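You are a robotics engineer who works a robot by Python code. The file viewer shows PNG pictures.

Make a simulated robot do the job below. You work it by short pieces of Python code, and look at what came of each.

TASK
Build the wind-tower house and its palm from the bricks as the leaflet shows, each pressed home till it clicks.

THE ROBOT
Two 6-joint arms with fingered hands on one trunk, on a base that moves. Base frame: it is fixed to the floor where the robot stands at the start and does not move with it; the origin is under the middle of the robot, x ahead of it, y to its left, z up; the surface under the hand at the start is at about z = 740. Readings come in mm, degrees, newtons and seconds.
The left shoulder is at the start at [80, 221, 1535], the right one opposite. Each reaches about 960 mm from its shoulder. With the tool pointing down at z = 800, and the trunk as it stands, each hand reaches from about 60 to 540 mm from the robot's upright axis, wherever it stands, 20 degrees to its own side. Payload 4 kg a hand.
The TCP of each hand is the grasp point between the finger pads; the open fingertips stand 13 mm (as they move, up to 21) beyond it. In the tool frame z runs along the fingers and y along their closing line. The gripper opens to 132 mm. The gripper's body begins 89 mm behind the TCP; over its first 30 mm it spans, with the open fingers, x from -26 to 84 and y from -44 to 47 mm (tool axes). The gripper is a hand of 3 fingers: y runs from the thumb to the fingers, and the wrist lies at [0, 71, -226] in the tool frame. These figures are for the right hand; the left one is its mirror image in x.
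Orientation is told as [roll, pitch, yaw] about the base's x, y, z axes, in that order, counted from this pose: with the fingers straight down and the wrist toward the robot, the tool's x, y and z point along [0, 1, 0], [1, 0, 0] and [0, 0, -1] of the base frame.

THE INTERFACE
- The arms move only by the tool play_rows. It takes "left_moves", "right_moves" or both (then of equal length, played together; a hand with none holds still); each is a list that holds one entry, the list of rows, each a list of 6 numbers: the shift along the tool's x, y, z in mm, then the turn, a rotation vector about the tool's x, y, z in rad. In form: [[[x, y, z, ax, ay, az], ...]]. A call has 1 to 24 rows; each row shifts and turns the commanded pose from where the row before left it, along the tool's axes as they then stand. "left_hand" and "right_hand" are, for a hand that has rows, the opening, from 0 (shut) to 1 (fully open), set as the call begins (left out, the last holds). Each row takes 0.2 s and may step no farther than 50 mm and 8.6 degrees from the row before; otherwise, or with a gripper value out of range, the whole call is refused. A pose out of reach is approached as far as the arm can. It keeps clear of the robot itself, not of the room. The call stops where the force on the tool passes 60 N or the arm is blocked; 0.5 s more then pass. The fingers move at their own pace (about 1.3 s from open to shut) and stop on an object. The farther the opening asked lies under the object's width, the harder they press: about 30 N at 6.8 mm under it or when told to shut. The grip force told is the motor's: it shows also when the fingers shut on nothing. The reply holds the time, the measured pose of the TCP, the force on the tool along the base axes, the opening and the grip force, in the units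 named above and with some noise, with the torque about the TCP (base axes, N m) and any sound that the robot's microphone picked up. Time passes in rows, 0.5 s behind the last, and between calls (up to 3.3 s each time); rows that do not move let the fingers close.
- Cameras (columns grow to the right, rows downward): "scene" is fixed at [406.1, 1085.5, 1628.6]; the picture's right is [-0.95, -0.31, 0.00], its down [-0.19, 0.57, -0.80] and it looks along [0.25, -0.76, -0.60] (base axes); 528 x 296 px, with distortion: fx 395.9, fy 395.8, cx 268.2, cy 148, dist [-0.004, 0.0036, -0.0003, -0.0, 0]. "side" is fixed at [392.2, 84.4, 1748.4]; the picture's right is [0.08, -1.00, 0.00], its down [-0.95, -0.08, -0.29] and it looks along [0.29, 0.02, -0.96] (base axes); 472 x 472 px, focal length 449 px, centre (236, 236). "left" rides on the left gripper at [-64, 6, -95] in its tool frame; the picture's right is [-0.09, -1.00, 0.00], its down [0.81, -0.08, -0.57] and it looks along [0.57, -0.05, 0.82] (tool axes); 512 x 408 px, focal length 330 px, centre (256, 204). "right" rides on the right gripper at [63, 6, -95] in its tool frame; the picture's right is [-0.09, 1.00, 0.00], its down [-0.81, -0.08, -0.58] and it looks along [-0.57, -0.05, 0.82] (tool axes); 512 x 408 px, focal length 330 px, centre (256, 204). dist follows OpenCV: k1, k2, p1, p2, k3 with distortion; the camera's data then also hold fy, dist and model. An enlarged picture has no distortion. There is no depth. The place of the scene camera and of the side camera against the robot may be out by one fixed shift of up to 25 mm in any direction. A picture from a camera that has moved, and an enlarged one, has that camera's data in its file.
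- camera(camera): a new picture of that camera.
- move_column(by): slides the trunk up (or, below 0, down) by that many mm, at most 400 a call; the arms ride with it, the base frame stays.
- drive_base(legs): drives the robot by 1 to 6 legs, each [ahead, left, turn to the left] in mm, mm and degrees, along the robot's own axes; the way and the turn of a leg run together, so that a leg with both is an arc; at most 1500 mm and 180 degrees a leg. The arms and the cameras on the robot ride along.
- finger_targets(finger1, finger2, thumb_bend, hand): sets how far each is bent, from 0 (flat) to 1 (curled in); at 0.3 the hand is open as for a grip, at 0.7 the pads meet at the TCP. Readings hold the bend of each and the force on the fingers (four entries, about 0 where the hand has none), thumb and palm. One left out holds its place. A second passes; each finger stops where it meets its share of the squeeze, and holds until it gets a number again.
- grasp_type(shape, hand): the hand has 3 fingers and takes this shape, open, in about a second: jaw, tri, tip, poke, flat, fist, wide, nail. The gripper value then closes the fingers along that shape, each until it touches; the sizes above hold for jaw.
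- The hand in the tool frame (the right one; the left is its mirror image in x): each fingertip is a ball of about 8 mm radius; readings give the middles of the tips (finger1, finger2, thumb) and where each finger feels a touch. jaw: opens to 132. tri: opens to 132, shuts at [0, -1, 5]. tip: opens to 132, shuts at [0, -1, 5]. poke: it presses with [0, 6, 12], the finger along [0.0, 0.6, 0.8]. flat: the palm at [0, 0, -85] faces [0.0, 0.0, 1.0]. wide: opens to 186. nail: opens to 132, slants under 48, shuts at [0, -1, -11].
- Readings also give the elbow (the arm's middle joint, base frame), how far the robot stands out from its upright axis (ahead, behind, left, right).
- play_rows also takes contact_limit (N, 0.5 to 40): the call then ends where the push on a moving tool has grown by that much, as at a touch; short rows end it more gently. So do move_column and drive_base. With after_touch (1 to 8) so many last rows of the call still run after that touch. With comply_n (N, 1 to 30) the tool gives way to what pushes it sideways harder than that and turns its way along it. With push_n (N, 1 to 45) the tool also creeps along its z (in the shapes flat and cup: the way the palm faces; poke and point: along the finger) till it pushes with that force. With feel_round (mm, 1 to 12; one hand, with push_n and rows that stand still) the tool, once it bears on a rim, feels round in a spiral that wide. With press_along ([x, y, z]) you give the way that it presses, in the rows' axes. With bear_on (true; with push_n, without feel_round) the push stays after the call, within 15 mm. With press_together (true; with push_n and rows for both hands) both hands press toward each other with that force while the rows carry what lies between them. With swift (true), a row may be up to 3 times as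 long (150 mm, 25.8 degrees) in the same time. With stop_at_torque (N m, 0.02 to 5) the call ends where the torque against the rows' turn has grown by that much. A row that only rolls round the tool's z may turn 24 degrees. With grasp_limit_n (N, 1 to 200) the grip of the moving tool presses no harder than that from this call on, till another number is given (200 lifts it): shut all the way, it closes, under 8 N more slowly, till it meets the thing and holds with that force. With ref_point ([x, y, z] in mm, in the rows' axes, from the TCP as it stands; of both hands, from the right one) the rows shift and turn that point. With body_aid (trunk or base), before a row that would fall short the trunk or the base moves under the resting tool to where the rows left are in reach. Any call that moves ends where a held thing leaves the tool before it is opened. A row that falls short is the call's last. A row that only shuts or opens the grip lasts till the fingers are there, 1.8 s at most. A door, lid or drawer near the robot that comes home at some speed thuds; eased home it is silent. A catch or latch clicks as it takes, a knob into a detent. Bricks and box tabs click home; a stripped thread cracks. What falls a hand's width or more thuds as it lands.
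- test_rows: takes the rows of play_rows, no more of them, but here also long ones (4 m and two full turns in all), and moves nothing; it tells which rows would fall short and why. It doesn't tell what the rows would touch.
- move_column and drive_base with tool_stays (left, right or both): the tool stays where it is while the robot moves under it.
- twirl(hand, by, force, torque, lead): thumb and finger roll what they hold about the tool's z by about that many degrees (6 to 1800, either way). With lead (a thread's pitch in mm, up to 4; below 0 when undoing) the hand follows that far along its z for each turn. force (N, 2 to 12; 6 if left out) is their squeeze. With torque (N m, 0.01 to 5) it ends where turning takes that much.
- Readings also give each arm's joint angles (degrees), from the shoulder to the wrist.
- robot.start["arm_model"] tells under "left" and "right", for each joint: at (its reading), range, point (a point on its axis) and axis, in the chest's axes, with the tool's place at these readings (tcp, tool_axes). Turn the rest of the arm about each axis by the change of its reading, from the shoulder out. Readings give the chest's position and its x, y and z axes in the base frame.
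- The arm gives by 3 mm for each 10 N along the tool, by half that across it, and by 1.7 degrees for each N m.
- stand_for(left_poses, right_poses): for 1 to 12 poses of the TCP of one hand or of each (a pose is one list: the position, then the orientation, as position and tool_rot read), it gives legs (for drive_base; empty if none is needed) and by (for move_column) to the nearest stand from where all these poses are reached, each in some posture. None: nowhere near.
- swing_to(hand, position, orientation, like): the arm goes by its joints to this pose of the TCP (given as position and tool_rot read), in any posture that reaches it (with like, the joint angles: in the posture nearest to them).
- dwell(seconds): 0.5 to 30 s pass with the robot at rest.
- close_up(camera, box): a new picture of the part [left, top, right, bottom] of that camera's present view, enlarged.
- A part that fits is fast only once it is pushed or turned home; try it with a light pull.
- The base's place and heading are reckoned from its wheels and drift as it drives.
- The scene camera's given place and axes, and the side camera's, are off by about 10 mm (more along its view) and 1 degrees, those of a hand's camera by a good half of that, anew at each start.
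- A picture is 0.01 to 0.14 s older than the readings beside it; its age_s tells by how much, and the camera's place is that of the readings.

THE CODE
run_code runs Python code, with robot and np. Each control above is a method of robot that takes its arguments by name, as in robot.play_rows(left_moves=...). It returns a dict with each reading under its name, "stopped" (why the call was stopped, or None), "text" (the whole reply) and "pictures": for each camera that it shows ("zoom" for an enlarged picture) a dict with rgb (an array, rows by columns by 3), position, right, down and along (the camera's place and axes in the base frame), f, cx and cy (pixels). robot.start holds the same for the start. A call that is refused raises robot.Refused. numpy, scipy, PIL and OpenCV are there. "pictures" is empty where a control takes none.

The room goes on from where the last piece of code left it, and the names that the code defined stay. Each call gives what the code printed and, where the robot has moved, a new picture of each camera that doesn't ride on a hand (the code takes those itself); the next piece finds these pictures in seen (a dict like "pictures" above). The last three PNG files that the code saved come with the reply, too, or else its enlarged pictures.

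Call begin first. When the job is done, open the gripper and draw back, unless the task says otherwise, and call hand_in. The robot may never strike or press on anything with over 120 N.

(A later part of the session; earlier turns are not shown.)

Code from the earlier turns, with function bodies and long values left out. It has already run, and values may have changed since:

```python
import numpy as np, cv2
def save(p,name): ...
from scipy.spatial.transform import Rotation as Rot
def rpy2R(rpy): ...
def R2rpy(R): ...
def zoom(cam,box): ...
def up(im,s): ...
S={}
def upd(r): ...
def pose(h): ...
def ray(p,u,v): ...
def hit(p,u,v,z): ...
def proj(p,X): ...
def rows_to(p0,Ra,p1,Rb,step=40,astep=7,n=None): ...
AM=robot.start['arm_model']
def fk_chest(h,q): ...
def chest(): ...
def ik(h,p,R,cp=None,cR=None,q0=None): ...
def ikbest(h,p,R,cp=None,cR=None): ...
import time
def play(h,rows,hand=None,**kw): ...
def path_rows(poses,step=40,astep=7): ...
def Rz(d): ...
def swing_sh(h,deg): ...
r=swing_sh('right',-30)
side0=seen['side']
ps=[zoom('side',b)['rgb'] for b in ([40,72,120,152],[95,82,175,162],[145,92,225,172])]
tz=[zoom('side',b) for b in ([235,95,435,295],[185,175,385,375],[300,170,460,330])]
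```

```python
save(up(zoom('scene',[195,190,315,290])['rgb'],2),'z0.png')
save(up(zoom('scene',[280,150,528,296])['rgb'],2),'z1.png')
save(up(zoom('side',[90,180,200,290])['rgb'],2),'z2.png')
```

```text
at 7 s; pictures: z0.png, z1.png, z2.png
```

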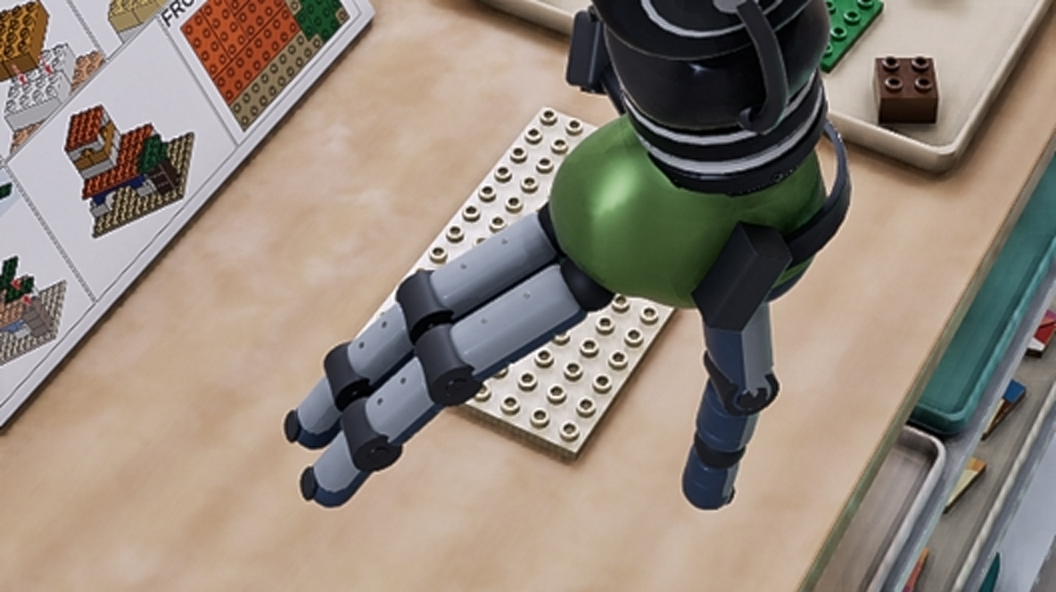

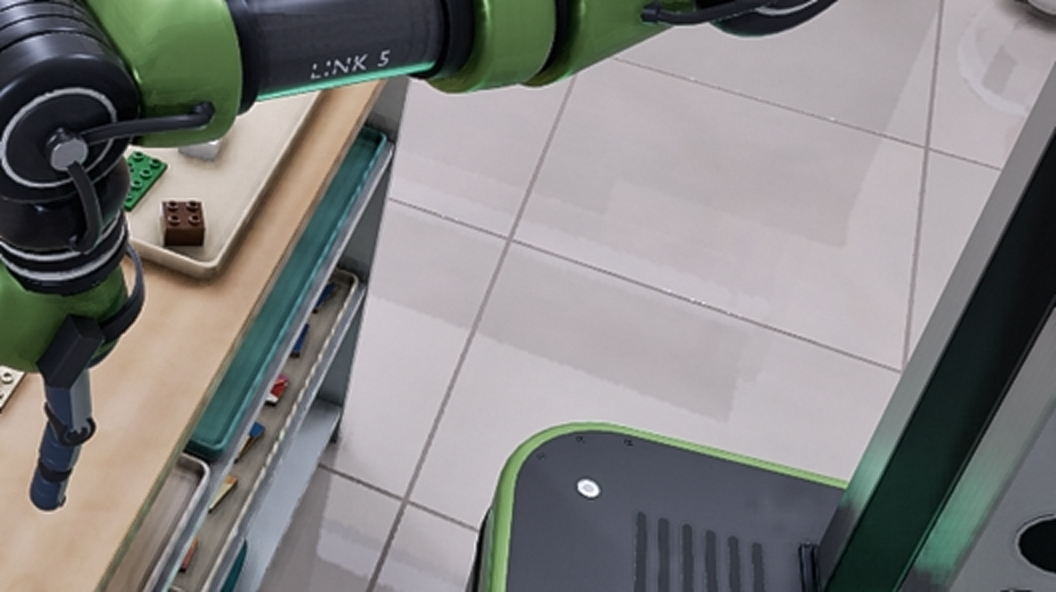

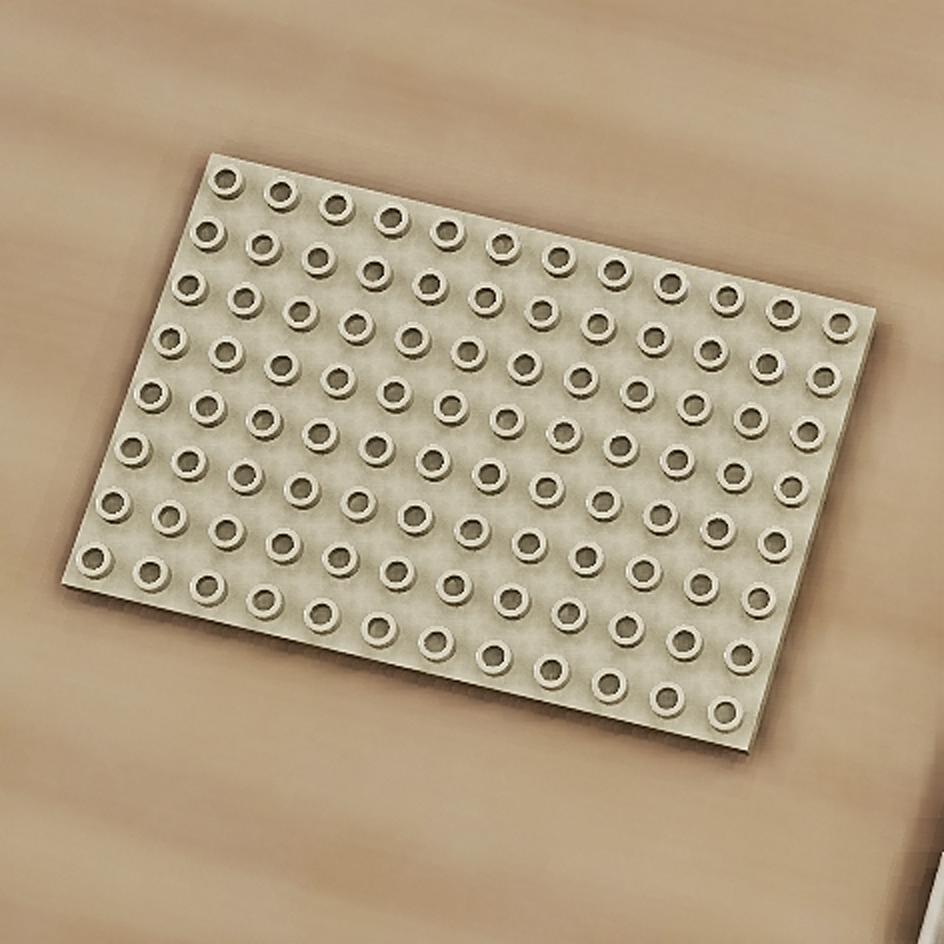

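```python
def remap_to(src_list,H,size):
    # H maps out pixel -> side cam pixel
    out=np.zeros((size[1],size[0],3),np.float32); w=np.zeros(size[::-1],np.float32)
    for p in src_list:
        s=p['f']/side0['f']
        A=np.array([[s,0,p['cx']-s*side0['cx']-.5],[0,s,p['cy']-s*side0['cy']-.5],[0,0,1]])
        M=A@H
        im=cv2.warpPerspective(p['rgb'],M,size,flags=cv2.INTER_CUBIC|cv2.WARP_INVERSE_MAP)
        hh,ww=p['rgb'].shape[:2]
        m=np.minimum.outer(np.minimum(np.arange(hh),hh-1-np.arange(hh)),np.minimum(np.arange(ww),ww-1-np.arange(ww))).astype(np.float32)
        m=cv2.warpPerspective(m,M,size,flags=cv2.INTER_LINEAR|cv2.WARP_INVERSE_MAP)**3
        out+=im*m[...,None]; w+=m
    return (out/np.maximum(w,1e-6)[...,None]).astype(np.uint8)
LZ=[zoom('side',[x,y,x+78,y+78]) for x in (20,65,110,155) for y in (10,55,100)]
H=cv2.getPerspectiveTransform(np.float32([[0,0],[2700,0],[2700,1900],[0,1900]]),np.float32([[24.5,8],[225,47],[214.5,171.8],[49.8,137.4]]))
LF=remap_to(LZ,H,(2700,1900))
save(up(LF[230:830,560:1640],1.4),'z0.png'); save(up(LF[230:830,1580:2660],1.4),'z1.png'); save(np.hstack([up(LF[780:1330,60:600],1.4),up(LF[1280:1830,60:600],1.4)]),'z2.png')
```

```text
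at 7 s; pictures: z0.png, z1.png, z2.png
```

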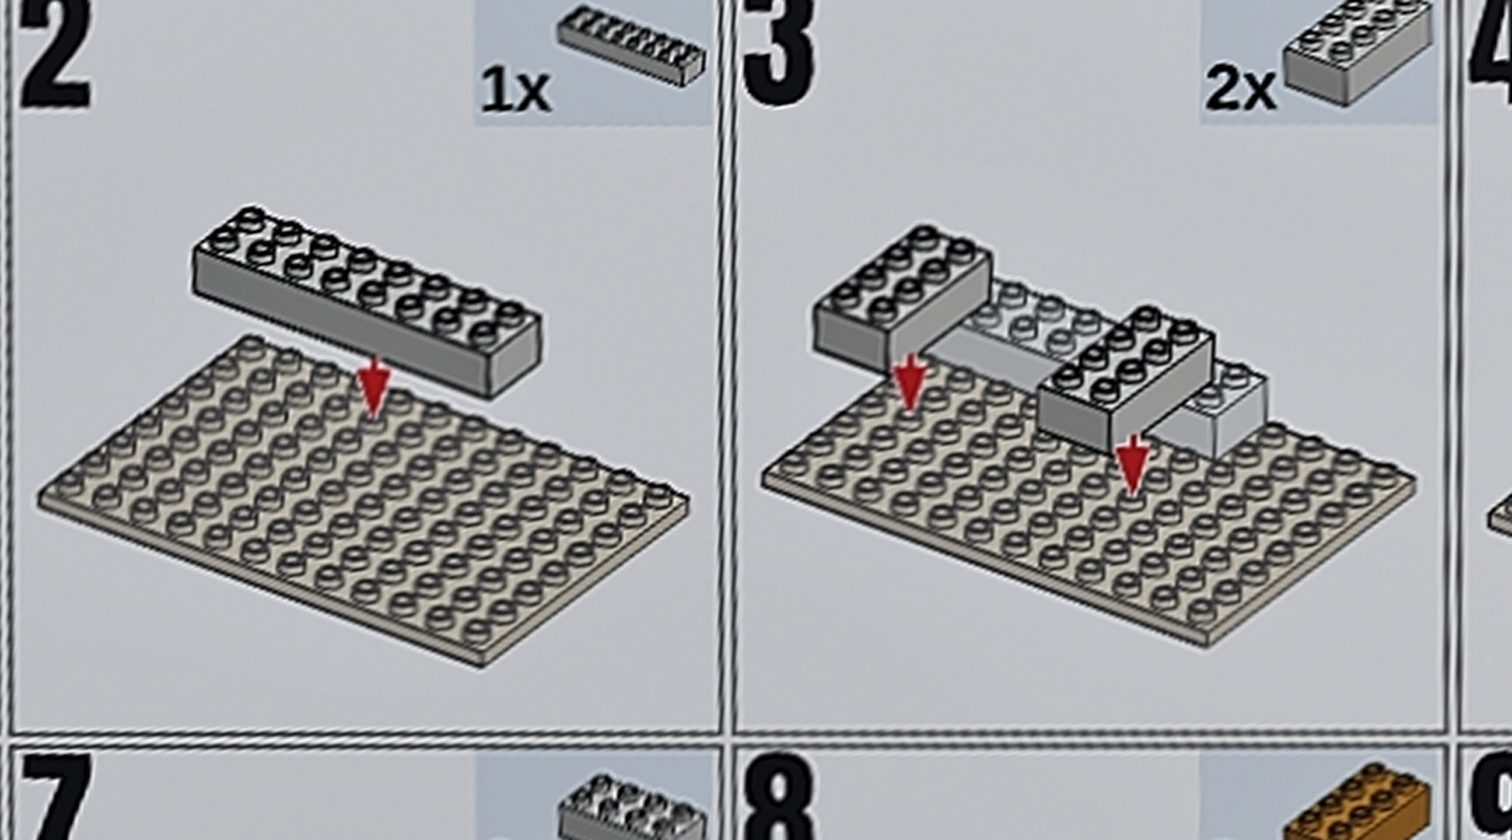

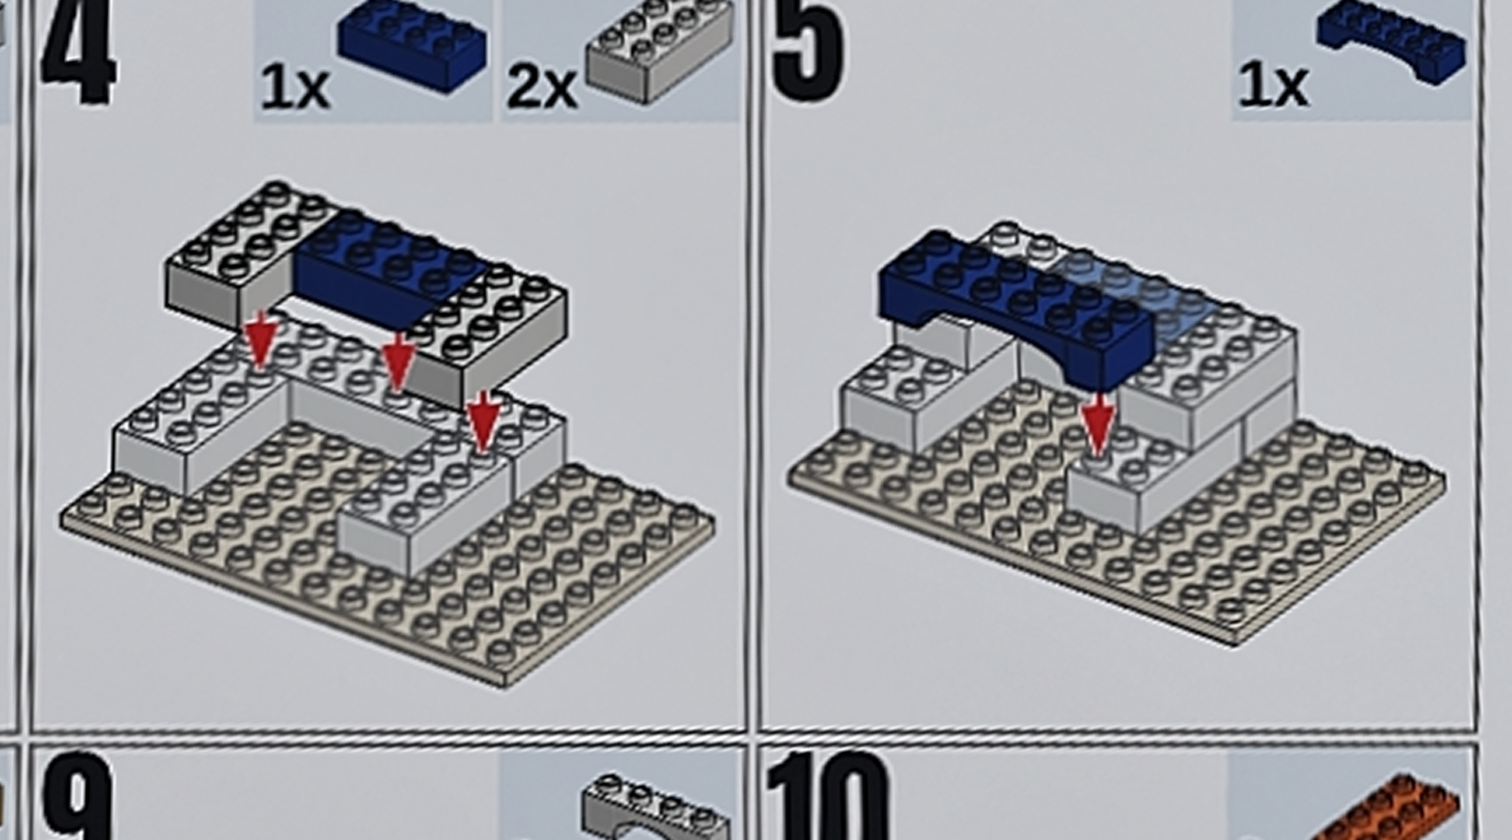

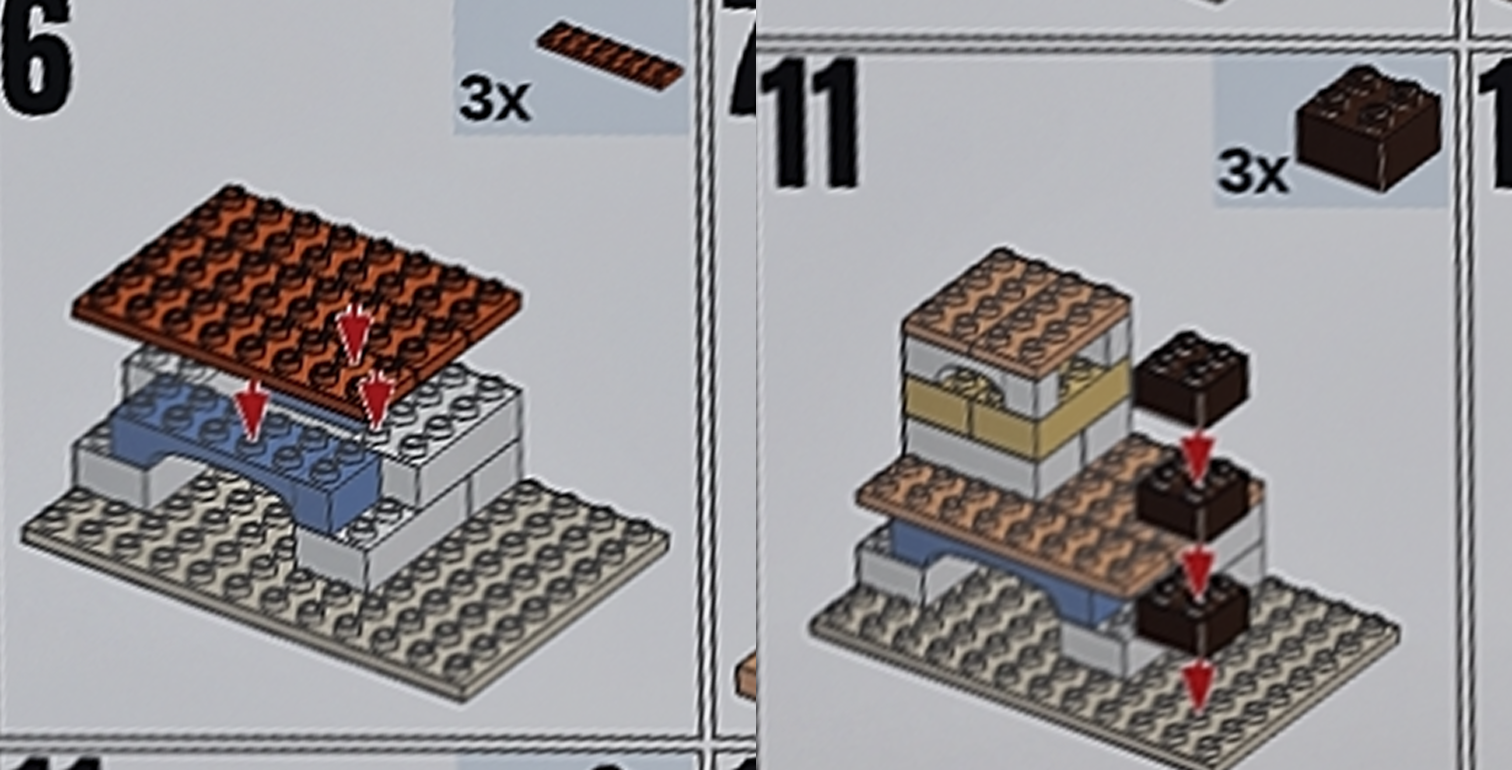

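```python
def fk(h,q):
    cp,cR=chest(); a,b,pts=fk_chest(h,q); return cR@a+cp,cR@b,[cR@x+cp for x in pts]
for q in ([50,0,0,120,0,-60,0],[60,-20,0,135,0,-60,0],[70,-30,0,135,0,-80,0],[90,-30,0,130,0,-70,0]):
    p,R,pts=fk('left',q); print(q,p.round(),R2rpy(R).round(),[x.round() for x in pts[2:]])
for q in ([0,15,0,85,-38,-100,-72],[10,15,0,85,-38,-100,-72]):
    p,R,pts=fk('right',q); print(q,p.round(),R2rpy(R).round(),[x.round() for x in pts[2:]])
B0=dict(brownA=(256,110),or4A=(288,134),w1=(321,152),or8A=(376,148),archA=(389,164),grA=(270,168),barch=(335,191),or8B=(386,205),w2=(238,198),brownB=(421,232),blue=(321,228),or8C=(266,238),yelA=(229,236),yelB=(348,249),w8=(320,270),archB=(375,275),w3=(411,268),grB=(235,275),brownC=(213,295),w4=(270,295),w5=(334,294),or4B=(334,326),w6=(396,321))
nT=np.array([np.cos(np.radians(-9.5)),np.sin(np.radians(-9.5)),0]); tT=np.array([-nT[1],nT[0],0])
for k,(u,v) in B0.items():
    X=hit(side0,u,v,755); print(k,X.round(),'n,t',round(X@nT),round(X@tT))
```

```text
[50, 0, 0, 120, 0, -60, 0] [ 456.  671. 1268.] [-180.  -80. -130.] [array([ 103.,  250., 1160.]), array([ 176.,  337., 1182.]), array([ 306.,  491., 1298.]), array([ 345.,  538., 1263.])]
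[60, -20, 0, 135, 0, -60, 0] [ 311.  623. 1229.] [-180.  -85. -120.] [array([  32.,  140., 1170.]), array([  90.,  240., 1182.]), array([ 195.,  423., 1280.]), array([ 224.,  472., 1240.])]
[70, -30, 0, 135, 0, -80, 0] [ 202.  559. 1084.] [ -0. -65.  70.] [array([  26.,   75., 1192.]), array([  65.,  184., 1183.]), array([ 142.,  395., 1243.]), array([ 152.,  423., 1180.])]
[90, -30, 0, 130, 0, -70, 0] [  79.  597. 1070.] [ -0. -70.  90.] [array([  79.,   66., 1192.]), array([  79.,  180., 1173.]), array([  79.,  409., 1214.]), array([  79.,  444., 1153.])]
[0, 15, 0, 85, -38, -100, -72] [ 585. -288.  980.] [-13.  -4.  70.] [array([ 213., -221., 1183.]), array([ 327., -221., 1165.]), array([ 556., -221., 1205.]), array([ 553., -264., 1150.])]
[10, 15, 0, 85, -38, -100, -72] [ 566. -375.  981.] [-13.  -4.  60.] [array([ 210., -244., 1183.]), array([ 323., -264., 1165.]), array([ 549., -304., 1205.]), array([ 539., -345., 1150.])]
brownA [1032.   86.  755.] n,t 1003 255
or4A [970.   2. 755.] n,t 956 162
w1 [927. -81. 755.] n,t 928 73
or8A [ 949. -215.  755.] n,t 972 -56
archA [ 908. -247.  755.] n,t 937 -93
grA [874.  41. 755.] n,t 855 185
barch [ 827. -117.  755.] n,t 835 21
or8B [ 801. -238.  755.] n,t 829 -102
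w2 [790. 112. 755.] n,t 760 241
brownB [ 740. -318.  755.] n,t 782 -191
blue [731. -86. 755.] n,t 735 36
or8C [696.  40. 755.] n,t 680 154
yelA [694. 125. 755.] n,t 664 238
yelB [ 685. -149.  755.] n,t 700 -34
w8 [631. -87. 755.] n,t 636 19
archB [ 629. -210.  755.] n,t 655 -104
w3 [ 652. -292.  755.] n,t 691 -180
grB [603. 104. 755.] n,t 578 202
brownC [554. 149. 755.] n,t 522 238
w4 [565.  23. 755.] n,t 553 116
w5 [ 579. -119.  755.] n,t 590 -22
or4B [ 508. -120.  755.] n,t 521 -35
w6 [ 530. -255.  755.] n,t 565 -164
at 7 s; pictures: none, as the robot has not moved
```

```python
def swingq(h,q):
    p,R,_=fk(h,q)
    r=upd(robot.swing_to(hand=h,position=[float(x) for x in p],orientation=[float(x) for x in R2rpy(R)],like=[float(x) for x in q]))
    return r
p,R,pts=fk('left',[40,0,0,138,0,-40,0]); print(p.round(),[x.round() for x in pts])
try:
    r=swingq('left',[40,0,0,138,0,-40,0]); print(r['stopped'],S['left_joint angles'])
except robot.Refused as e: print(e)
q,e=ikbest('right',[540,-200,960],rpy2R([0,0,100])); print(q,e)
r=swingq('right',q); print(r['text'])
```

```text
[ 461.  541. 1509.] [array([  79.,  221., 1639.]), array([  79.,  221., 1535.]), array([ 108.,  245., 1160.]), array([ 186.,  310., 1216.]), array([ 305.,  410., 1389.]), array([ 358.,  455., 1399.])]
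it found no way there; nothing moved
[-11.43099643  11.82809907   0.          86.05045122 -40.32196667
 -96.95855704 -94.0046346 ] 1.6674876470281384e-13
time_s: 10.3
left_position: [588.9, 618.7, 1001.9]
left_tool_rot: [-0.4, -28.8, 38.2]
left_wrist_force: [-0.3, 0.0, 0.0]
left_ft_torque: [-0.01, -0.01, 0.03]
left_grip_width: 131.8
left_gripper_force: 0.2
left_shape: jaw
left_bend: [0.3, 0.3, 0.3]
left_finger forces: [0.0, 0.0, 0.1, 0.1, 0.0, 0.0]
left_fingertips: [[-11.8, 73.5, 5.3], [12.0, 73.8, 5.1], [-0.2, -75.5, 3.6]]
left_joint angles: [38.2, 36.4, 0.0, 56.5, 0.4, -104.0, -0.1]
left_elbow: [278.9, 375.3, 1254.8]
right_position: [539.7, -200.1, 959.6]
right_tool_rot: [0.2, -0.1, 100.3]
right_wrist_force: [-0.7, 0.1, 0.3]
right_ft_torque: [-0.01, -0.02, -0.02]
right_grip_width: 131.8
right_gripper_force: 0.0
right_shape: jaw
right_bend: [0.3, 0.3, 0.3]
right_finger forces: [0.0, 0.1, 0.0, 0.1, 0.0, 0.1]
right_fingertips: [[12.3, 74.3, 4.6], [-12.1, 74.0, 5.3], [-0.4, -75.5, 4.7]]
right_joint angles: [-11.3, 11.2, 0.0, 87.2, -40.3, -97.1, -94.5]
right_elbow: [190.1, -198.2, 1174.5]
trunk travel left (down, up): [-788.0, 52.0]
robot x, y, heading: [2.5, 2.3, -0.2]
stands out: [664.0, 290.0, 682.0, 303.0]
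chest position: [5.2, 1.3, 1534.7]
chest axes: [[1.0, 0.0, -0.0027], [0.0, 1.0, -0.0012], [0.0027, 0.0012, 1.0]]
at 10 s; pictures: scene, side
```

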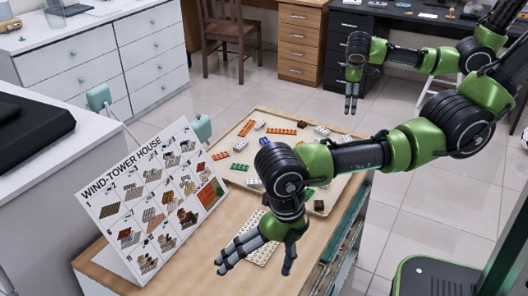

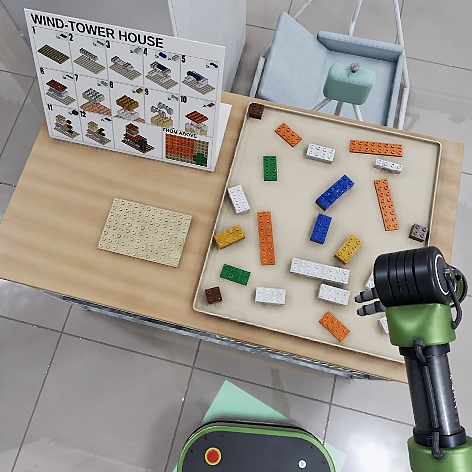

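```python
def jrows(h,q1):
    q0=np.array(S[h+'_joint angles'],float); q1=np.array(q1,float)
    n=int(np.abs(q1-q0).max()//3)+1
    while True:
        ps=[fk(h,q0+(q1-q0)*i/n)[:2] for i in range(n+1)]
        rows=path_rows(ps,48,8.3)
        if len(rows)==n: return rows
        n+=2
def playall(h,rows,**kw):
    for i in range(0,len(rows),24):
        r=play(h,rows[i:i+24],**kw)
        if r['stopped']: print('STOPPED',r['stopped']); break
    return r
for q in ([40,5,0,125,0,-75,0],[40,10,0,120,0,-70,0]):
    rows=jrows('left',q); print(len(rows),fk('left',q)[0].round())
    print(robot.test_rows(left_moves=[rows[:24]])['text'])
```

```text
23 [ 530.  600. 1304.]
every row is in reach
left fingertips at the last pose, as now bent (base frame): [[543.0, 591.0, 1379.0], [528.0, 609.0, 1379.0], [543.0, 608.0, 1230.0]]
22 [ 557.  622. 1332.]
every row is in reach
left fingertips at the last pose, as now bent (base frame): [[565.0, 610.0, 1405.0], [550.0, 628.0, 1406.0], [576.0, 635.0, 1258.0]]
at 10 s; pictures: scene, side
```

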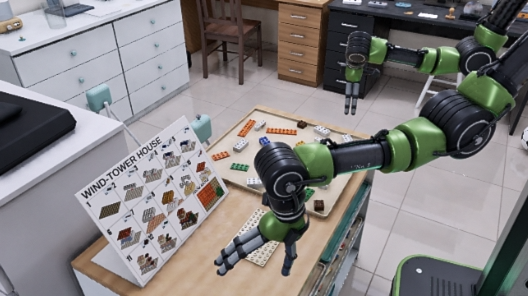

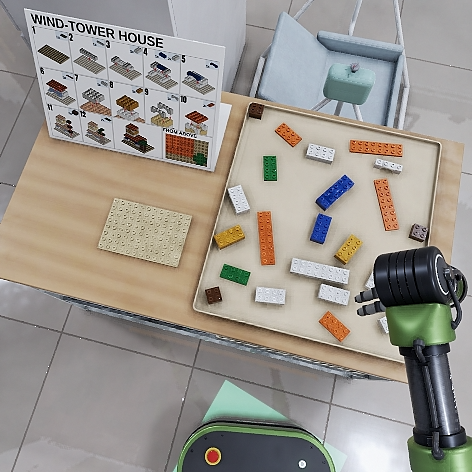

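```python
qp=[88,-12,0,68,0,-75,0]
p,R,pts=fk('left',qp); print(p.round(),R2rpy(R).round(),[x.round() for x in pts])
r=swing_sh('left',49); print(r['stopped'],S['left_joint angles'],pose('left')[0])
rows=jrows('left',qp); t=robot.test_rows(left_moves=[rows[:24]])['text']; print(len(rows),t)
if 'every row' in t:
    r=playall('left',rows); print(S['left_joint angles'],pose('left')[0],S['stands out'])
```

```text
[ 88. 457. 701.] [ -0. -21.  88.] [array([  79.,  222., 1638.]), array([  79.,  222., 1535.]), array([  78.,  181., 1160.]), array([  81.,  250., 1067.]), array([ 88., 443., 937.]), array([ 87., 420., 871.])]
None [87.1, 36.7, 0.0, 56.6, 0.2, -104.3, -0.2] [ 115.2  867.1 1005.1]
17 every row is in reach
left fingertips at the last pose, as now bent (base frame): [[104.0, 530.0, 721.0], [80.0, 530.0, 721.0], [87.0, 391.0, 669.0]]
[88.3, -11.3, 0.0, 66.8, 0.0, -74.3, -0.3] [ 89.2 460.5 698.9] [578.0, 290.0, 543.0, 305.0]
at 19 s; pictures: scene, side
```

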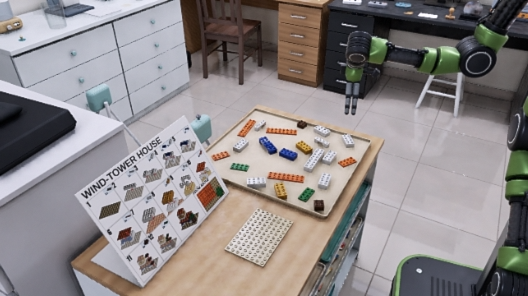

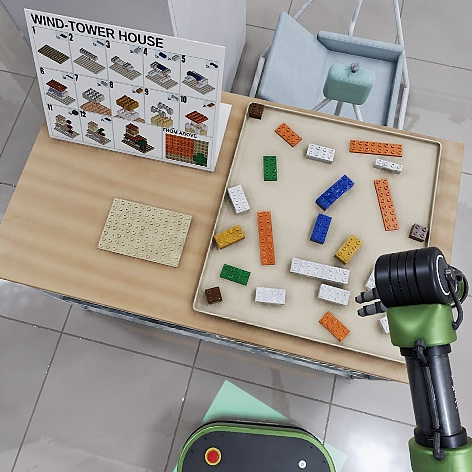

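```python
Z6=[0.]*6
def grip(h,v,n=1,**kw): return play(h,[Z6]*n,hand=float(v),**kw)
def cam(c='right'): return robot.camera(camera=c)['pictures'][c]
ims={}
TIPS={}
for sh in ('jaw','tip','tri','nail','wide'):
    upd(robot.grasp_type(shape=sh,hand='right'))
    for v in (1,.75,.5,.36,.3,.24,.12,0.02):
        grip('right',v)
        TIPS[sh,v]=np.array(S['right_fingertips'])
        print(sh,v,S['right_grip_width'],S['right_fingertips'],S['right_bend'])
        if v in(.24,) or (sh=='wide' and v==.75): ims[sh,v]=cam()['rgb']
L=list(ims.values())
save(np.vstack([np.hstack(L[:3]),np.hstack(L[3:6])]),'a.png'); print(list(ims))
```

```text
jaw 1 131.8 [[12.3, 74.3, 4.6], [-12.1, 74.0, 5.3], [-0.4, -75.5, 4.7]] [0.3, 0.3, 0.3]
jaw 0.75 97.7 [[12.3, 57.3, 6.0], [-11.6, 56.9, 5.3], [0.4, -58.6, 4.1]] [0.4, 0.41, 0.4]
jaw 0.5 65.3 [[12.2, 41.4, 5.2], [-11.3, 40.5, 4.9], [-0.3, -41.3, 3.8]] [0.5, 0.5, 0.5]
jaw 0.36 47.5 [[12.3, 30.9, 4.6], [-11.9, 32.0, 4.5], [0.2, -32.7, 3.9]] [0.56, 0.56, 0.55]
jaw 0.3 38.5 [[11.3, 28.5, 4.7], [-12.7, 26.3, 6.0], [0.6, -29.0, 3.9]] [0.58, 0.58, 0.58]
jaw 0.24 30.8 [[11.8, 24.3, 4.3], [-11.5, 22.7, 5.6], [-0.3, -23.4, 4.3]] [0.6, 0.61, 0.61]
jaw 0.12 14.6 [[12.3, 15.3, 4.1], [-11.4, 15.2, 4.9], [0.2, -16.1, 4.5]] [0.65, 0.66, 0.65]
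jaw 0.02 1.4 [[11.9, 8.7, 4.4], [-11.3, 7.4, 4.8], [0.5, -9.7, 4.3]] [0.7, 0.7, 0.71]
tip 1 131.8 [[12.0, 73.1, 6.7], [-12.0, 74.7, 4.3], [-0.8, -74.9, 3.8]] [0.3, 0.3, 0.3]
tip 0.75 99.4 [[11.7, 56.3, 6.3], [-11.4, 55.7, 4.9], [0.3, -57.2, 5.2]] [0.4, 0.41, 0.4]
tip 0.5 64.5 [[11.7, 39.7, 5.3], [-12.1, 40.9, 4.7], [-0.2, -41.1, 4.3]] [0.5, 0.5, 0.5]
tip 0.36 47.8 [[11.1, 31.4, 4.9], [-11.8, 31.1, 5.0], [-0.1, -33.1, 4.1]] [0.56, 0.56, 0.55]
tip 0.3 37.2 [[11.8, 26.2, 5.4], [-11.0, 25.4, 4.5], [0.1, -25.4, 3.1]] [0.59, 0.59, 0.59]
tip 0.24 32.6 [[11.3, 23.1, 4.8], [-11.9, 23.0, 5.2], [0.6, -25.2, 5.0]] [0.61, 0.61, 0.6]
tip 0.12 15.6 [[11.7, 15.3, 5.7], [-12.2, 14.3, 5.7], [-0.9, -16.5, 3.5]] [0.66, 0.66, 0.65]
tip 0.02 2.6 [[12.1, 9.2, 5.3], [-12.0, 9.1, 4.6], [-0.9, -9.1, 4.4]] [0.7, 0.69, 0.69]
tri 1 131.8 [[11.7, 73.7, 5.7], [-11.5, 73.7, 5.1], [-0.2, -74.9, 3.6]] [0.3, 0.3, 0.3]
tri 0.75 99.5 [[11.6, 56.8, 6.4], [-12.2, 56.5, 5.0], [-0.3, -57.6, 5.2]] [0.4, 0.4, 0.4]
tri 0.5 64.6 [[12.0, 39.8, 5.4], [-12.0, 40.5, 4.6], [0.0, -40.7, 4.3]] [0.5, 0.5, 0.5]
tri 0.36 47.2 [[11.7, 30.8, 4.7], [-12.1, 32.8, 5.4], [0.5, -32.5, 3.8]] [0.56, 0.56, 0.56]
tri 0.3 39.9 [[11.6, 27.9, 5.0], [-12.9, 26.4, 5.4], [0.2, -27.5, 3.5]] [0.58, 0.58, 0.58]
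tri 0.24 30.5 [[12.0, 23.8, 4.8], [-12.0, 23.0, 5.1], [-0.7, -23.5, 4.0]] [0.61, 0.61, 0.61]
tri 0.12 14.3 [[12.5, 14.2, 5.3], [-11.7, 13.6, 4.8], [-0.8, -12.9, 2.6]] [0.66, 0.67, 0.66]
tri 0.02 1.2 [[11.6, 7.9, 4.9], [-12.0, 8.0, 4.4], [1.0, -9.2, 3.7]] [0.7, 0.7, 0.71]
nail 1 130.6 [[12.0, 73.2, 4.8], [-12.2, 74.4, 5.2], [0.4, -73.9, 4.1]] [0.3, 0.3, 0.31]
nail 0.75 99.7 [[12.4, 57.2, 5.7], [-12.5, 56.7, 5.6], [0.1, -58.1, 4.1]] [0.4, 0.4, 0.4]
nail 0.5 66.4 [[11.7, 40.3, 0.4], [-11.6, 40.3, 2.8], [0.0, -41.9, 1.5]] [0.51, 0.51, 0.48]
nail 0.36 46.5 [[12.0, 31.1, -11.1], [-12.1, 31.3, -11.1], [0.1, -33.1, -13.0]] [0.59, 0.59, 0.48]
nail 0.3 37.6 [[12.1, 27.9, -10.9], [-11.7, 26.3, -11.4], [-0.7, -27.1, -13.4]] [0.63, 0.63, 0.48]
nail 0.24 31.2 [[11.7, 23.3, -11.0], [-12.6, 23.3, -10.9], [0.3, -24.0, -11.8]] [0.66, 0.66, 0.48]
nail 0.12 15.8 [[11.6, 16.2, -10.7], [-12.4, 15.8, -11.4], [0.1, -16.9, -11.9]] [0.71, 0.71, 0.51]
nail 0.02 1.9 [[11.3, 9.4, -11.4], [-12.1, 9.4, -11.2], [0.0, -10.2, -11.6]] [0.74, 0.74, 0.57]
wide 1 185.4 [[12.5, 101.2, -12.5], [-12.2, 102.7, -13.2], [0.2, -102.7, -15.4]] [0.03, 0.02, 0.16]
wide 0.75 140.2 [[12.4, 76.9, 3.0], [-12.0, 78.4, 3.1], [0.2, -78.6, 2.6]] [0.27, 0.27, 0.31]
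wide 0.5 94.3 [[12.3, 53.9, 6.2], [-11.7, 54.2, 5.7], [0.7, -54.7, 3.8]] [0.42, 0.42, 0.41]
wide 0.36 64.5 [[12.2, 39.5, 4.7], [-11.8, 41.0, 5.8], [0.1, -40.4, 4.4]] [0.5, 0.5, 0.5]
wide 0.3 55.5 [[12.3, 35.1, 5.5], [-12.4, 35.9, 4.5], [-0.2, -37.4, 4.5]] [0.53, 0.53, 0.53]
wide 0.24 43.7 [[12.1, 29.5, 5.5], [-12.2, 30.2, 4.9], [-0.1, -31.1, 3.9]] [0.57, 0.56, 0.57]
wide 0.12 23.2 [[11.7, 18.0, 4.9], [-12.2, 18.9, 5.1], [-0.1, -18.9, 3.1]] [0.64, 0.64, 0.63]
wide 0.02 3.8 [[12.4, 7.4, 5.3], [-11.2, 8.2, 5.4], [-0.1, -8.3, 2.7]] [0.7, 0.7, 0.69]
[('jaw', 0.24), ('tip', 0.24), ('tri', 0.24), ('nail', 0.24), ('wide', 0.75), ('wide', 0.24)]
at 71 s; pictures: scene, side, a.png
```

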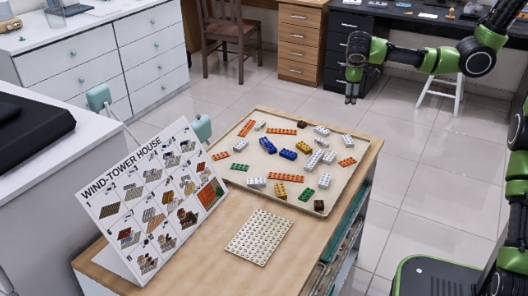

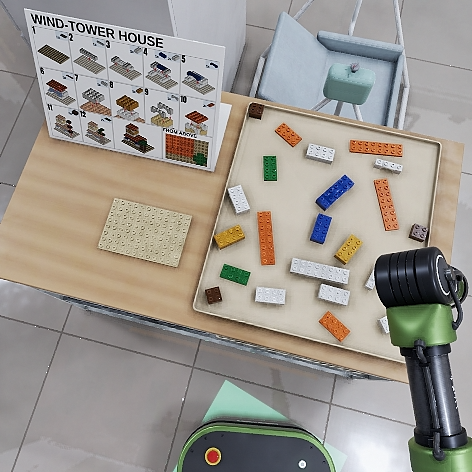

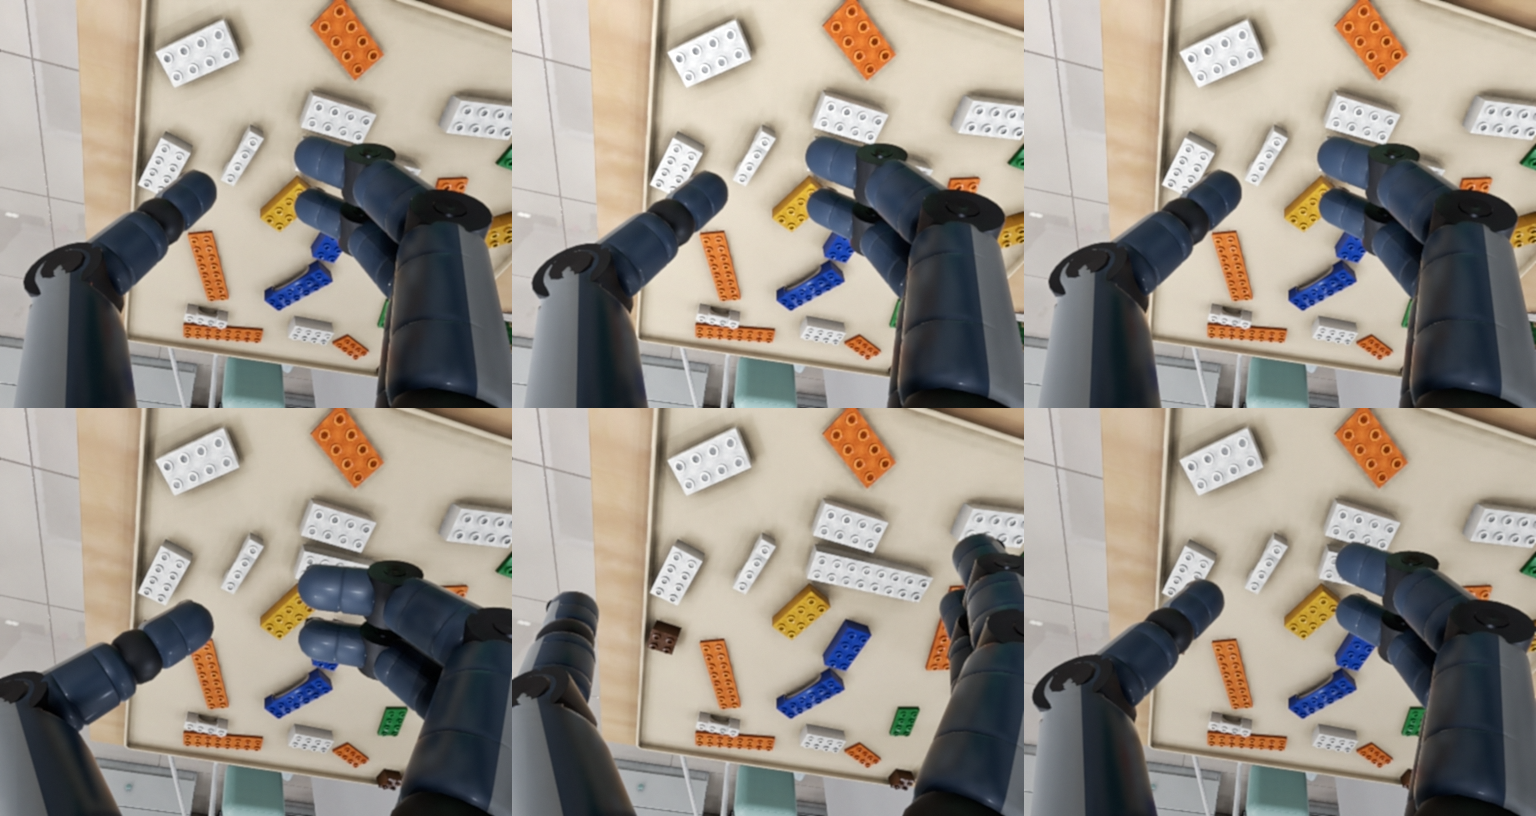

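```python
upd(robot.grasp_type(shape='jaw',hand='right'))
def base(): return np.array(S['robot x, y, heading'],float)
def drive_to(x,y,hd,**kw):
    bx,by,bh=base(); legs=[]
    dh=(hd-bh+180)%360-180
    if abs(dh)>0.7: legs.append([0.,0.,float(dh)]); bh=hd
    d=Rz(-bh)@np.array([x-bx,y-by,0])
    legs.append([float(d[0]),float(d[1]),0.])
    r=upd(robot.drive_base(legs=legs,**kw))
    if r['stopped']: print('DRIVE STOP',r['stopped'])
    return r
def drive_nt(n,t,hd=-9.5,**kw):
    P=n*nT+t*tT; return drive_to(P[0],P[1],hd,**kw)
r=drive_nt(60,400); print(r['text'])
```

```text
time_s: 75.4
left_position: [292.8, 823.8, 698.4]
left_tool_rot: [0.0, -21.1, 77.8]
left_wrist_force: [-0.6, -0.4, -0.1]
left_ft_torque: [0.0, 0.0, -0.02]
left_grip_width: 131.8
left_gripper_force: 0.0
left_shape: jaw
left_bend: [0.3, 0.3, 0.3]
left_finger forces: [0.0, 0.0, 0.1, 0.1, 0.0, 0.1]
left_fingertips: [[-11.8, 73.5, 5.3], [12.0, 73.8, 5.1], [-0.2, -75.5, 3.6]]
left_joint angles: [88.3, -11.3, 0.0, 66.7, 0.0, -74.3, -0.2]
left_elbow: [235.8, 556.0, 1161.3]
right_position: [621.5, 94.7, 960.5]
right_tool_rot: [0.2, 0.0, 90.0]
right_wrist_force: [0.5, 0.3, -0.2]
right_ft_torque: [-0.01, 0.0, 0.0]
right_grip_width: 132.1
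right_gripper_force: 0.0
right_shape: jaw
right_bend: [0.3, 0.3, 0.29]
right_finger forces: [0.0, 0.1, 0.0, 0.1, 0.0, 0.1]
right_fingertips: [[12.1, 73.7, 6.3], [-12.3, 74.0, 5.4], [1.1, -74.9, 4.3]]
right_joint angles: [-11.3, 11.4, 0.0, 86.8, -40.3, -97.1, -94.5]
right_elbow: [274.9, 154.1, 1175.7]
trunk travel left (down, up): [-788.0, 52.0]
robot x, y, heading: [128.1, 386.4, -10.5]
stands out: [578.0, 290.0, 544.0, 303.0]
chest position: [129.3, 387.6, 1536.2]
chest axes: [[0.9843, -0.1768, -0.0016], [0.1768, 0.9843, -0.0015], [0.0018, 0.0012, 1.0]]
at 75 s; pictures: scene, side
```

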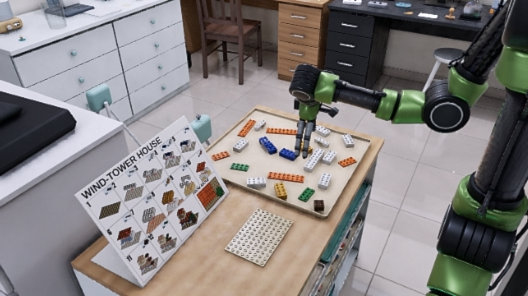

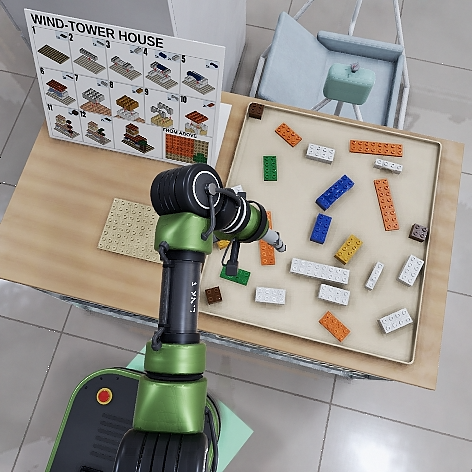

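```python
H_='right'
def goto(p,R=None,step=35,astep=7,check=True,h='right',n=None,**kw):
    p0,Ra=pose(h)
    if R is None: R=Ra
    elif np.ndim(R)==0: R=rpy2R([0,0,R])
    elif np.ndim(R)==1: R=rpy2R(R)
    rows=rows_to(p0,Ra,np.array(p,float),R,step,astep,n)
    if check and len(rows)>1:
        t=robot.test_rows(**{h+'_moves':[rows[:24]]})['text']
        if 'every row' not in t: raise Exception(t)
    return playall(h,rows,**kw)
r=goto([680,320,860],100); print(r['text'])
rs=[robot.camera(camera='right') for i in range(4)]
for r in rs: print(r['text'][:200],{k:v for k,v in r.items() if k not in('pictures','text')},{k:v for k,v in r['pictures']['right'].items() if k!='rgb'})
save(up(rs[0]['pictures']['right']['rgb'],2),'a.png')
z=zoom('right',[170,130,340,266]); print({k:v for k,v in z.items() if k!='rgb'}); save(up(z['rgb'],2),'b.png')
```

```text
time_s: 77.9
left_position: [293.6, 823.3, 698.8]
left_tool_rot: [0.0, -21.1, 77.9]
left_wrist_force: [-0.9, 0.1, 0.8]
left_ft_torque: [0.0, -0.01, 0.0]
left_grip_width: 131.8
left_gripper_force: 0.0
left_shape: jaw
left_bend: [0.3, 0.3, 0.3]
left_finger forces: [0.1, 0.1, 0.0, 0.0, 0.1, 0.0]
left_fingertips: [[-11.8, 73.5, 5.3], [12.0, 73.8, 5.1], [-0.2, -75.5, 3.6]]
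left_joint angles: [88.4, -11.3, 0.0, 66.8, 0.0, -74.3, -0.3]
left_elbow: [235.8, 556.0, 1161.3]
right_position: [679.7, 316.8, 861.8]
right_tool_rot: [-0.2, 0.0, 99.9]
right_wrist_force: [-0.9, 0.5, -0.6]
right_ft_torque: [-0.01, 0.04, -0.03]
right_grip_width: 132.0
right_gripper_force: 0.1
right_shape: jaw
right_bend: [0.3, 0.3, 0.29]
right_finger forces: [0.0, 0.0, 0.1, 0.0, 0.0, 0.0]
right_fingertips: [[12.1, 73.7, 6.3], [-12.3, 74.0, 5.4], [1.1, -74.9, 4.3]]
right_joint angles: [-35.0, 36.0, 0.0, 31.4, -38.9, -81.6, -64.2]
right_elbow: [393.6, 258.0, 1251.9]
right joints allow a turn about the tool's z of: [10.0, -90.0]
trunk travel left (down, up): [-788.0, 52.0]
robot x, y, heading: [128.1, 386.2, -10.5]
stands out: [606.0, 290.0, 543.0, 319.0]
chest position: [128.6, 386.7, 1535.3]
chest axes: [[0.9842, -0.1769, -0.0015], [0.1769, 0.9842, -0.0008], [0.0016, 0.0005, 1.0]]
taken {'stopped': None, 'taken': ''} {'position': array([618.2, 310.8, 955.2]), 'right': array([-7.890e-02,  9.969e-01,  6.000e-04]), 'down': array([0.8142, 0.064 , 0.577 ]), 'along': array([ 0.5752,  0.0461, -0.8167]), 'f': 330.1, 'cx': 256.0, 'cy': 204.0, 'age_s': 0.046}
taken {'stopped': None, 'taken': ''} {'position': array([618.2, 310.8, 955.2]), 'right': array([-7.890e-02,  9.969e-01,  6.000e-04]), 'down': array([0.8142, 0.064 , 0.577 ]), 'along': array([ 0.5752,  0.0461, -0.8167]), 'f': 330.1, 'cx': 256.0, 'cy': 204.0, 'age_s': 0.046}
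taken {'stopped': None, 'taken': ''} {'position': array([618.2, 310.8, 955.2]), 'right': array([-7.890e-02,  9.969e-01,  6.000e-04]), 'down': array([0.8142, 0.064 , 0.577 ]), 'along': array([ 0.5752,  0.0461, -0.8167]), 'f': 330.1, 'cx': 256.0, 'cy': 204.0, 'age_s': 0.046}
taken {'stopped': None, 'taken': ''} {'position': array([618.2, 310.8, 955.2]), 'right': array([-7.890e-02,  9.969e-01,  6.000e-04]), 'down': array([0.8142, 0.064 , 0.577 ]), 'along': array([ 0.5752,  0.0461, -0.8167]), 'f': 330.1, 'cx': 256.0, 'cy': 204.0, 'age_s': 0.046}
{'position': array([618.2, 310.8, 955.2]), 'right': array([-7.890e-02,  9.969e-01,  6.000e-04]), 'down': array([0.8142, 0.064 , 0.577 ]), 'along': array([ 0.5752,  0.0461, -0.8167]), 'f': 990.3, 'cx': 259.0, 'cy': 222.0, 'age_s': 0.046}
at 78 s; pictures: scene, side, a.png, b.png
```

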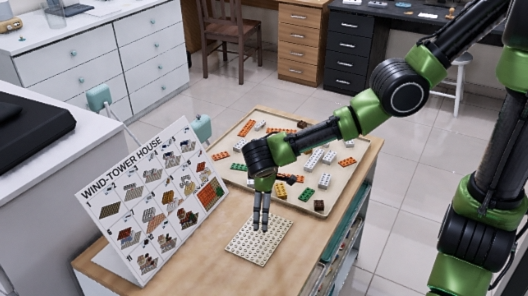

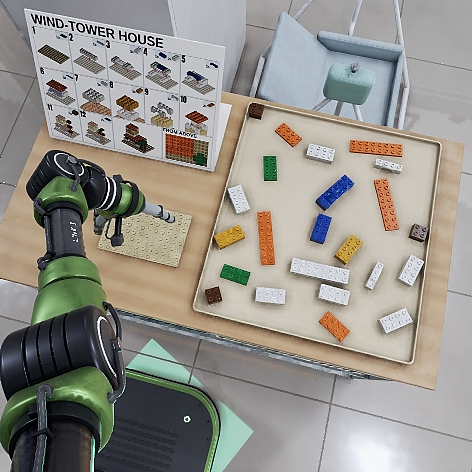

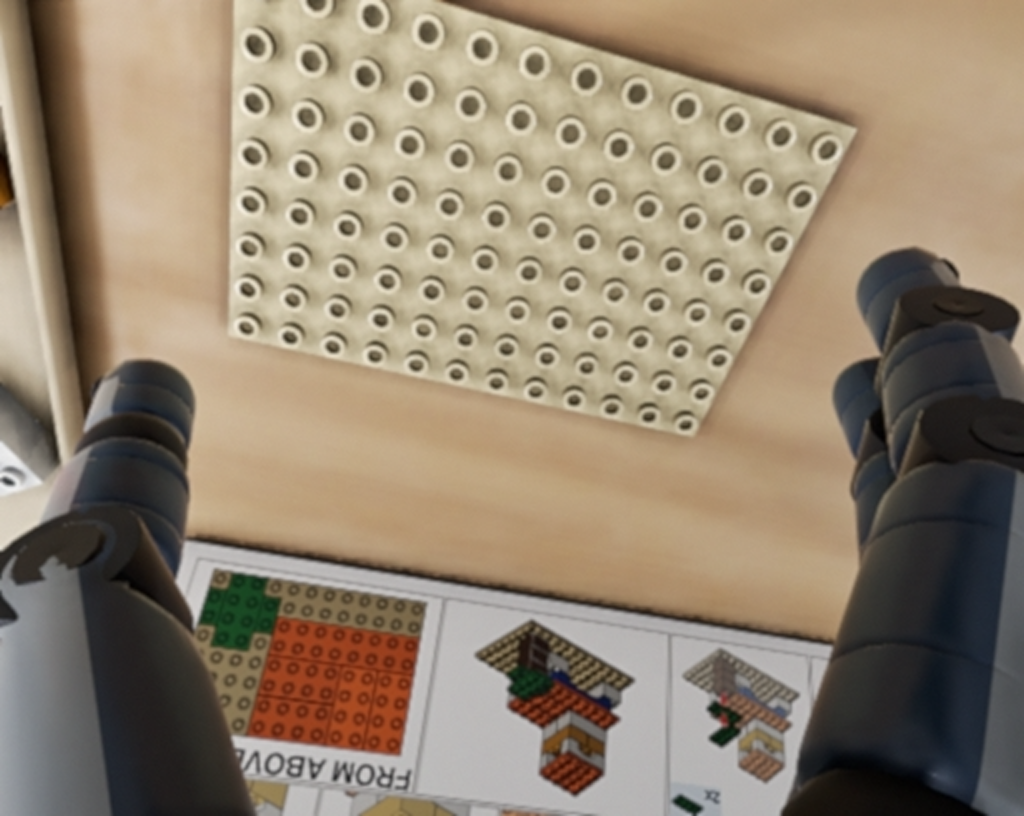

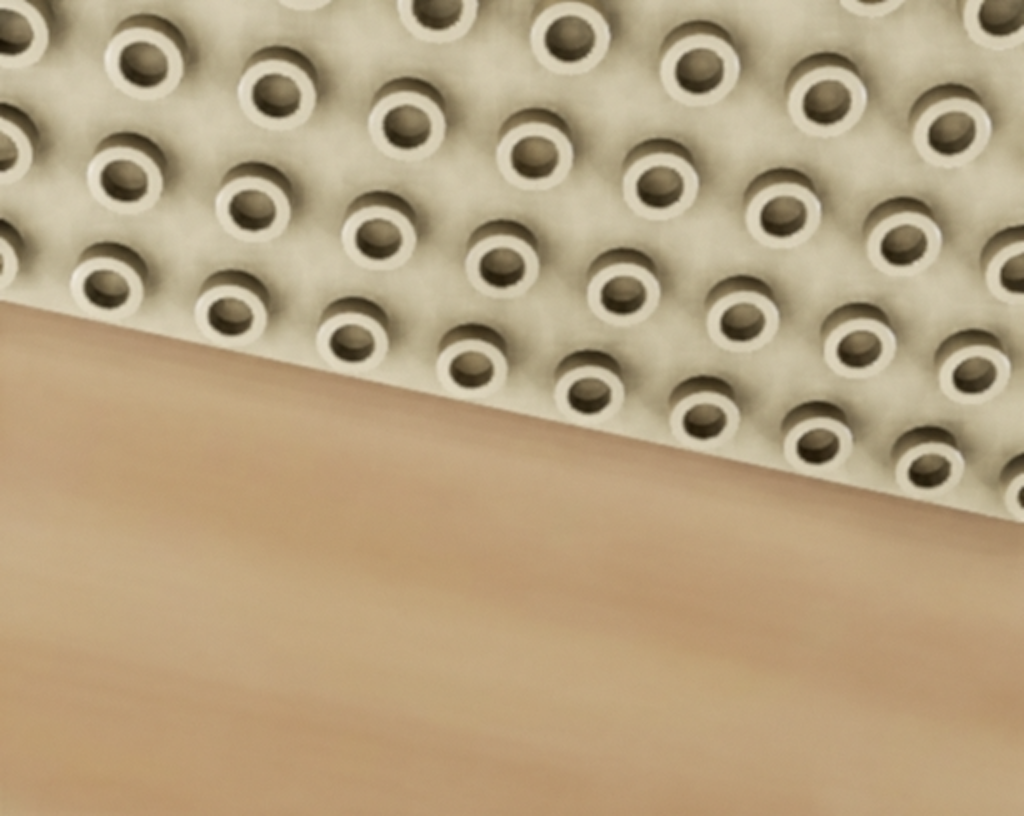

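```python
def dwell(t=.5): return upd(robot.dwell(seconds=t))
t=time.time()
for i in range(8):
    dwell(); print(S['time_s'],S['right_position'],S['right_tool_rot'],S['right_wrist_force'],S['chest position'],S['robot x, y, heading'])
print(time.time()-t); t=time.time()
p=cam(); print(time.time()-t)
P,R=pose('right'); print(R.T@(p['position']-P),R.T@np.array([p['right'],p['down'],p['along']]).T)
```

```text
78.4 [679.8, 316.5, 861.5] [-0.2, 0.0, 99.9] [-0.1, 0.7, 0.0] [128.9, 387.0, 1535.3] [128.1, 386.3, -10.5]
78.9 [679.9, 316.9, 861.5] [-0.1, 0.0, 99.9] [0.3, 0.5, -0.5] [129.0, 387.2, 1535.3] [128.1, 386.3, -10.5]
79.4 [680.0, 316.9, 861.6] [-0.1, 0.0, 99.9] [-0.2, 0.2, -0.1] [129.0, 387.2, 1535.3] [128.1, 386.3, -10.5]
80.0 [680.0, 316.9, 861.6] [-0.2, 0.0, 99.9] [-0.5, -0.5, -0.1] [129.0, 387.1, 1535.3] [128.1, 386.3, -10.5]
80.5 [680.0, 316.9, 861.6] [-0.1, 0.0, 99.9] [0.4, 0.3, 0.0] [129.0, 387.2, 1535.3] [128.1, 386.3, -10.5]
81.0 [680.0, 316.9, 861.6] [-0.1, 0.0, 99.9] [0.2, -0.2, -0.8] [129.0, 387.2, 1535.3] [128.1, 386.3, -10.5]
81.5 [680.0, 316.9, 861.6] [-0.1, 0.0, 99.9] [-0.6, -0.9, 0.6] [129.0, 387.2, 1535.3] [128.1, 386.3, -10.5]
82.0 [680.0, 316.9, 861.6] [-0.1, 0.0, 99.9] [0.4, 0.2, 0.0] [129.0, 387.2, 1535.3] [128.1, 386.3, -10.5]
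7.857226848602295
1.2207918167114258
[ 61.45251611   4.66298371 -93.60739739] [[-9.36715497e-02 -8.14298983e-01 -5.72804264e-01]
 [ 9.95620693e-01 -7.68735515e-02 -5.36255217e-02]
 [-2.36512747e-04 -5.75279657e-01  8.17900977e-01]]
at 82 s; pictures: scene, side
```

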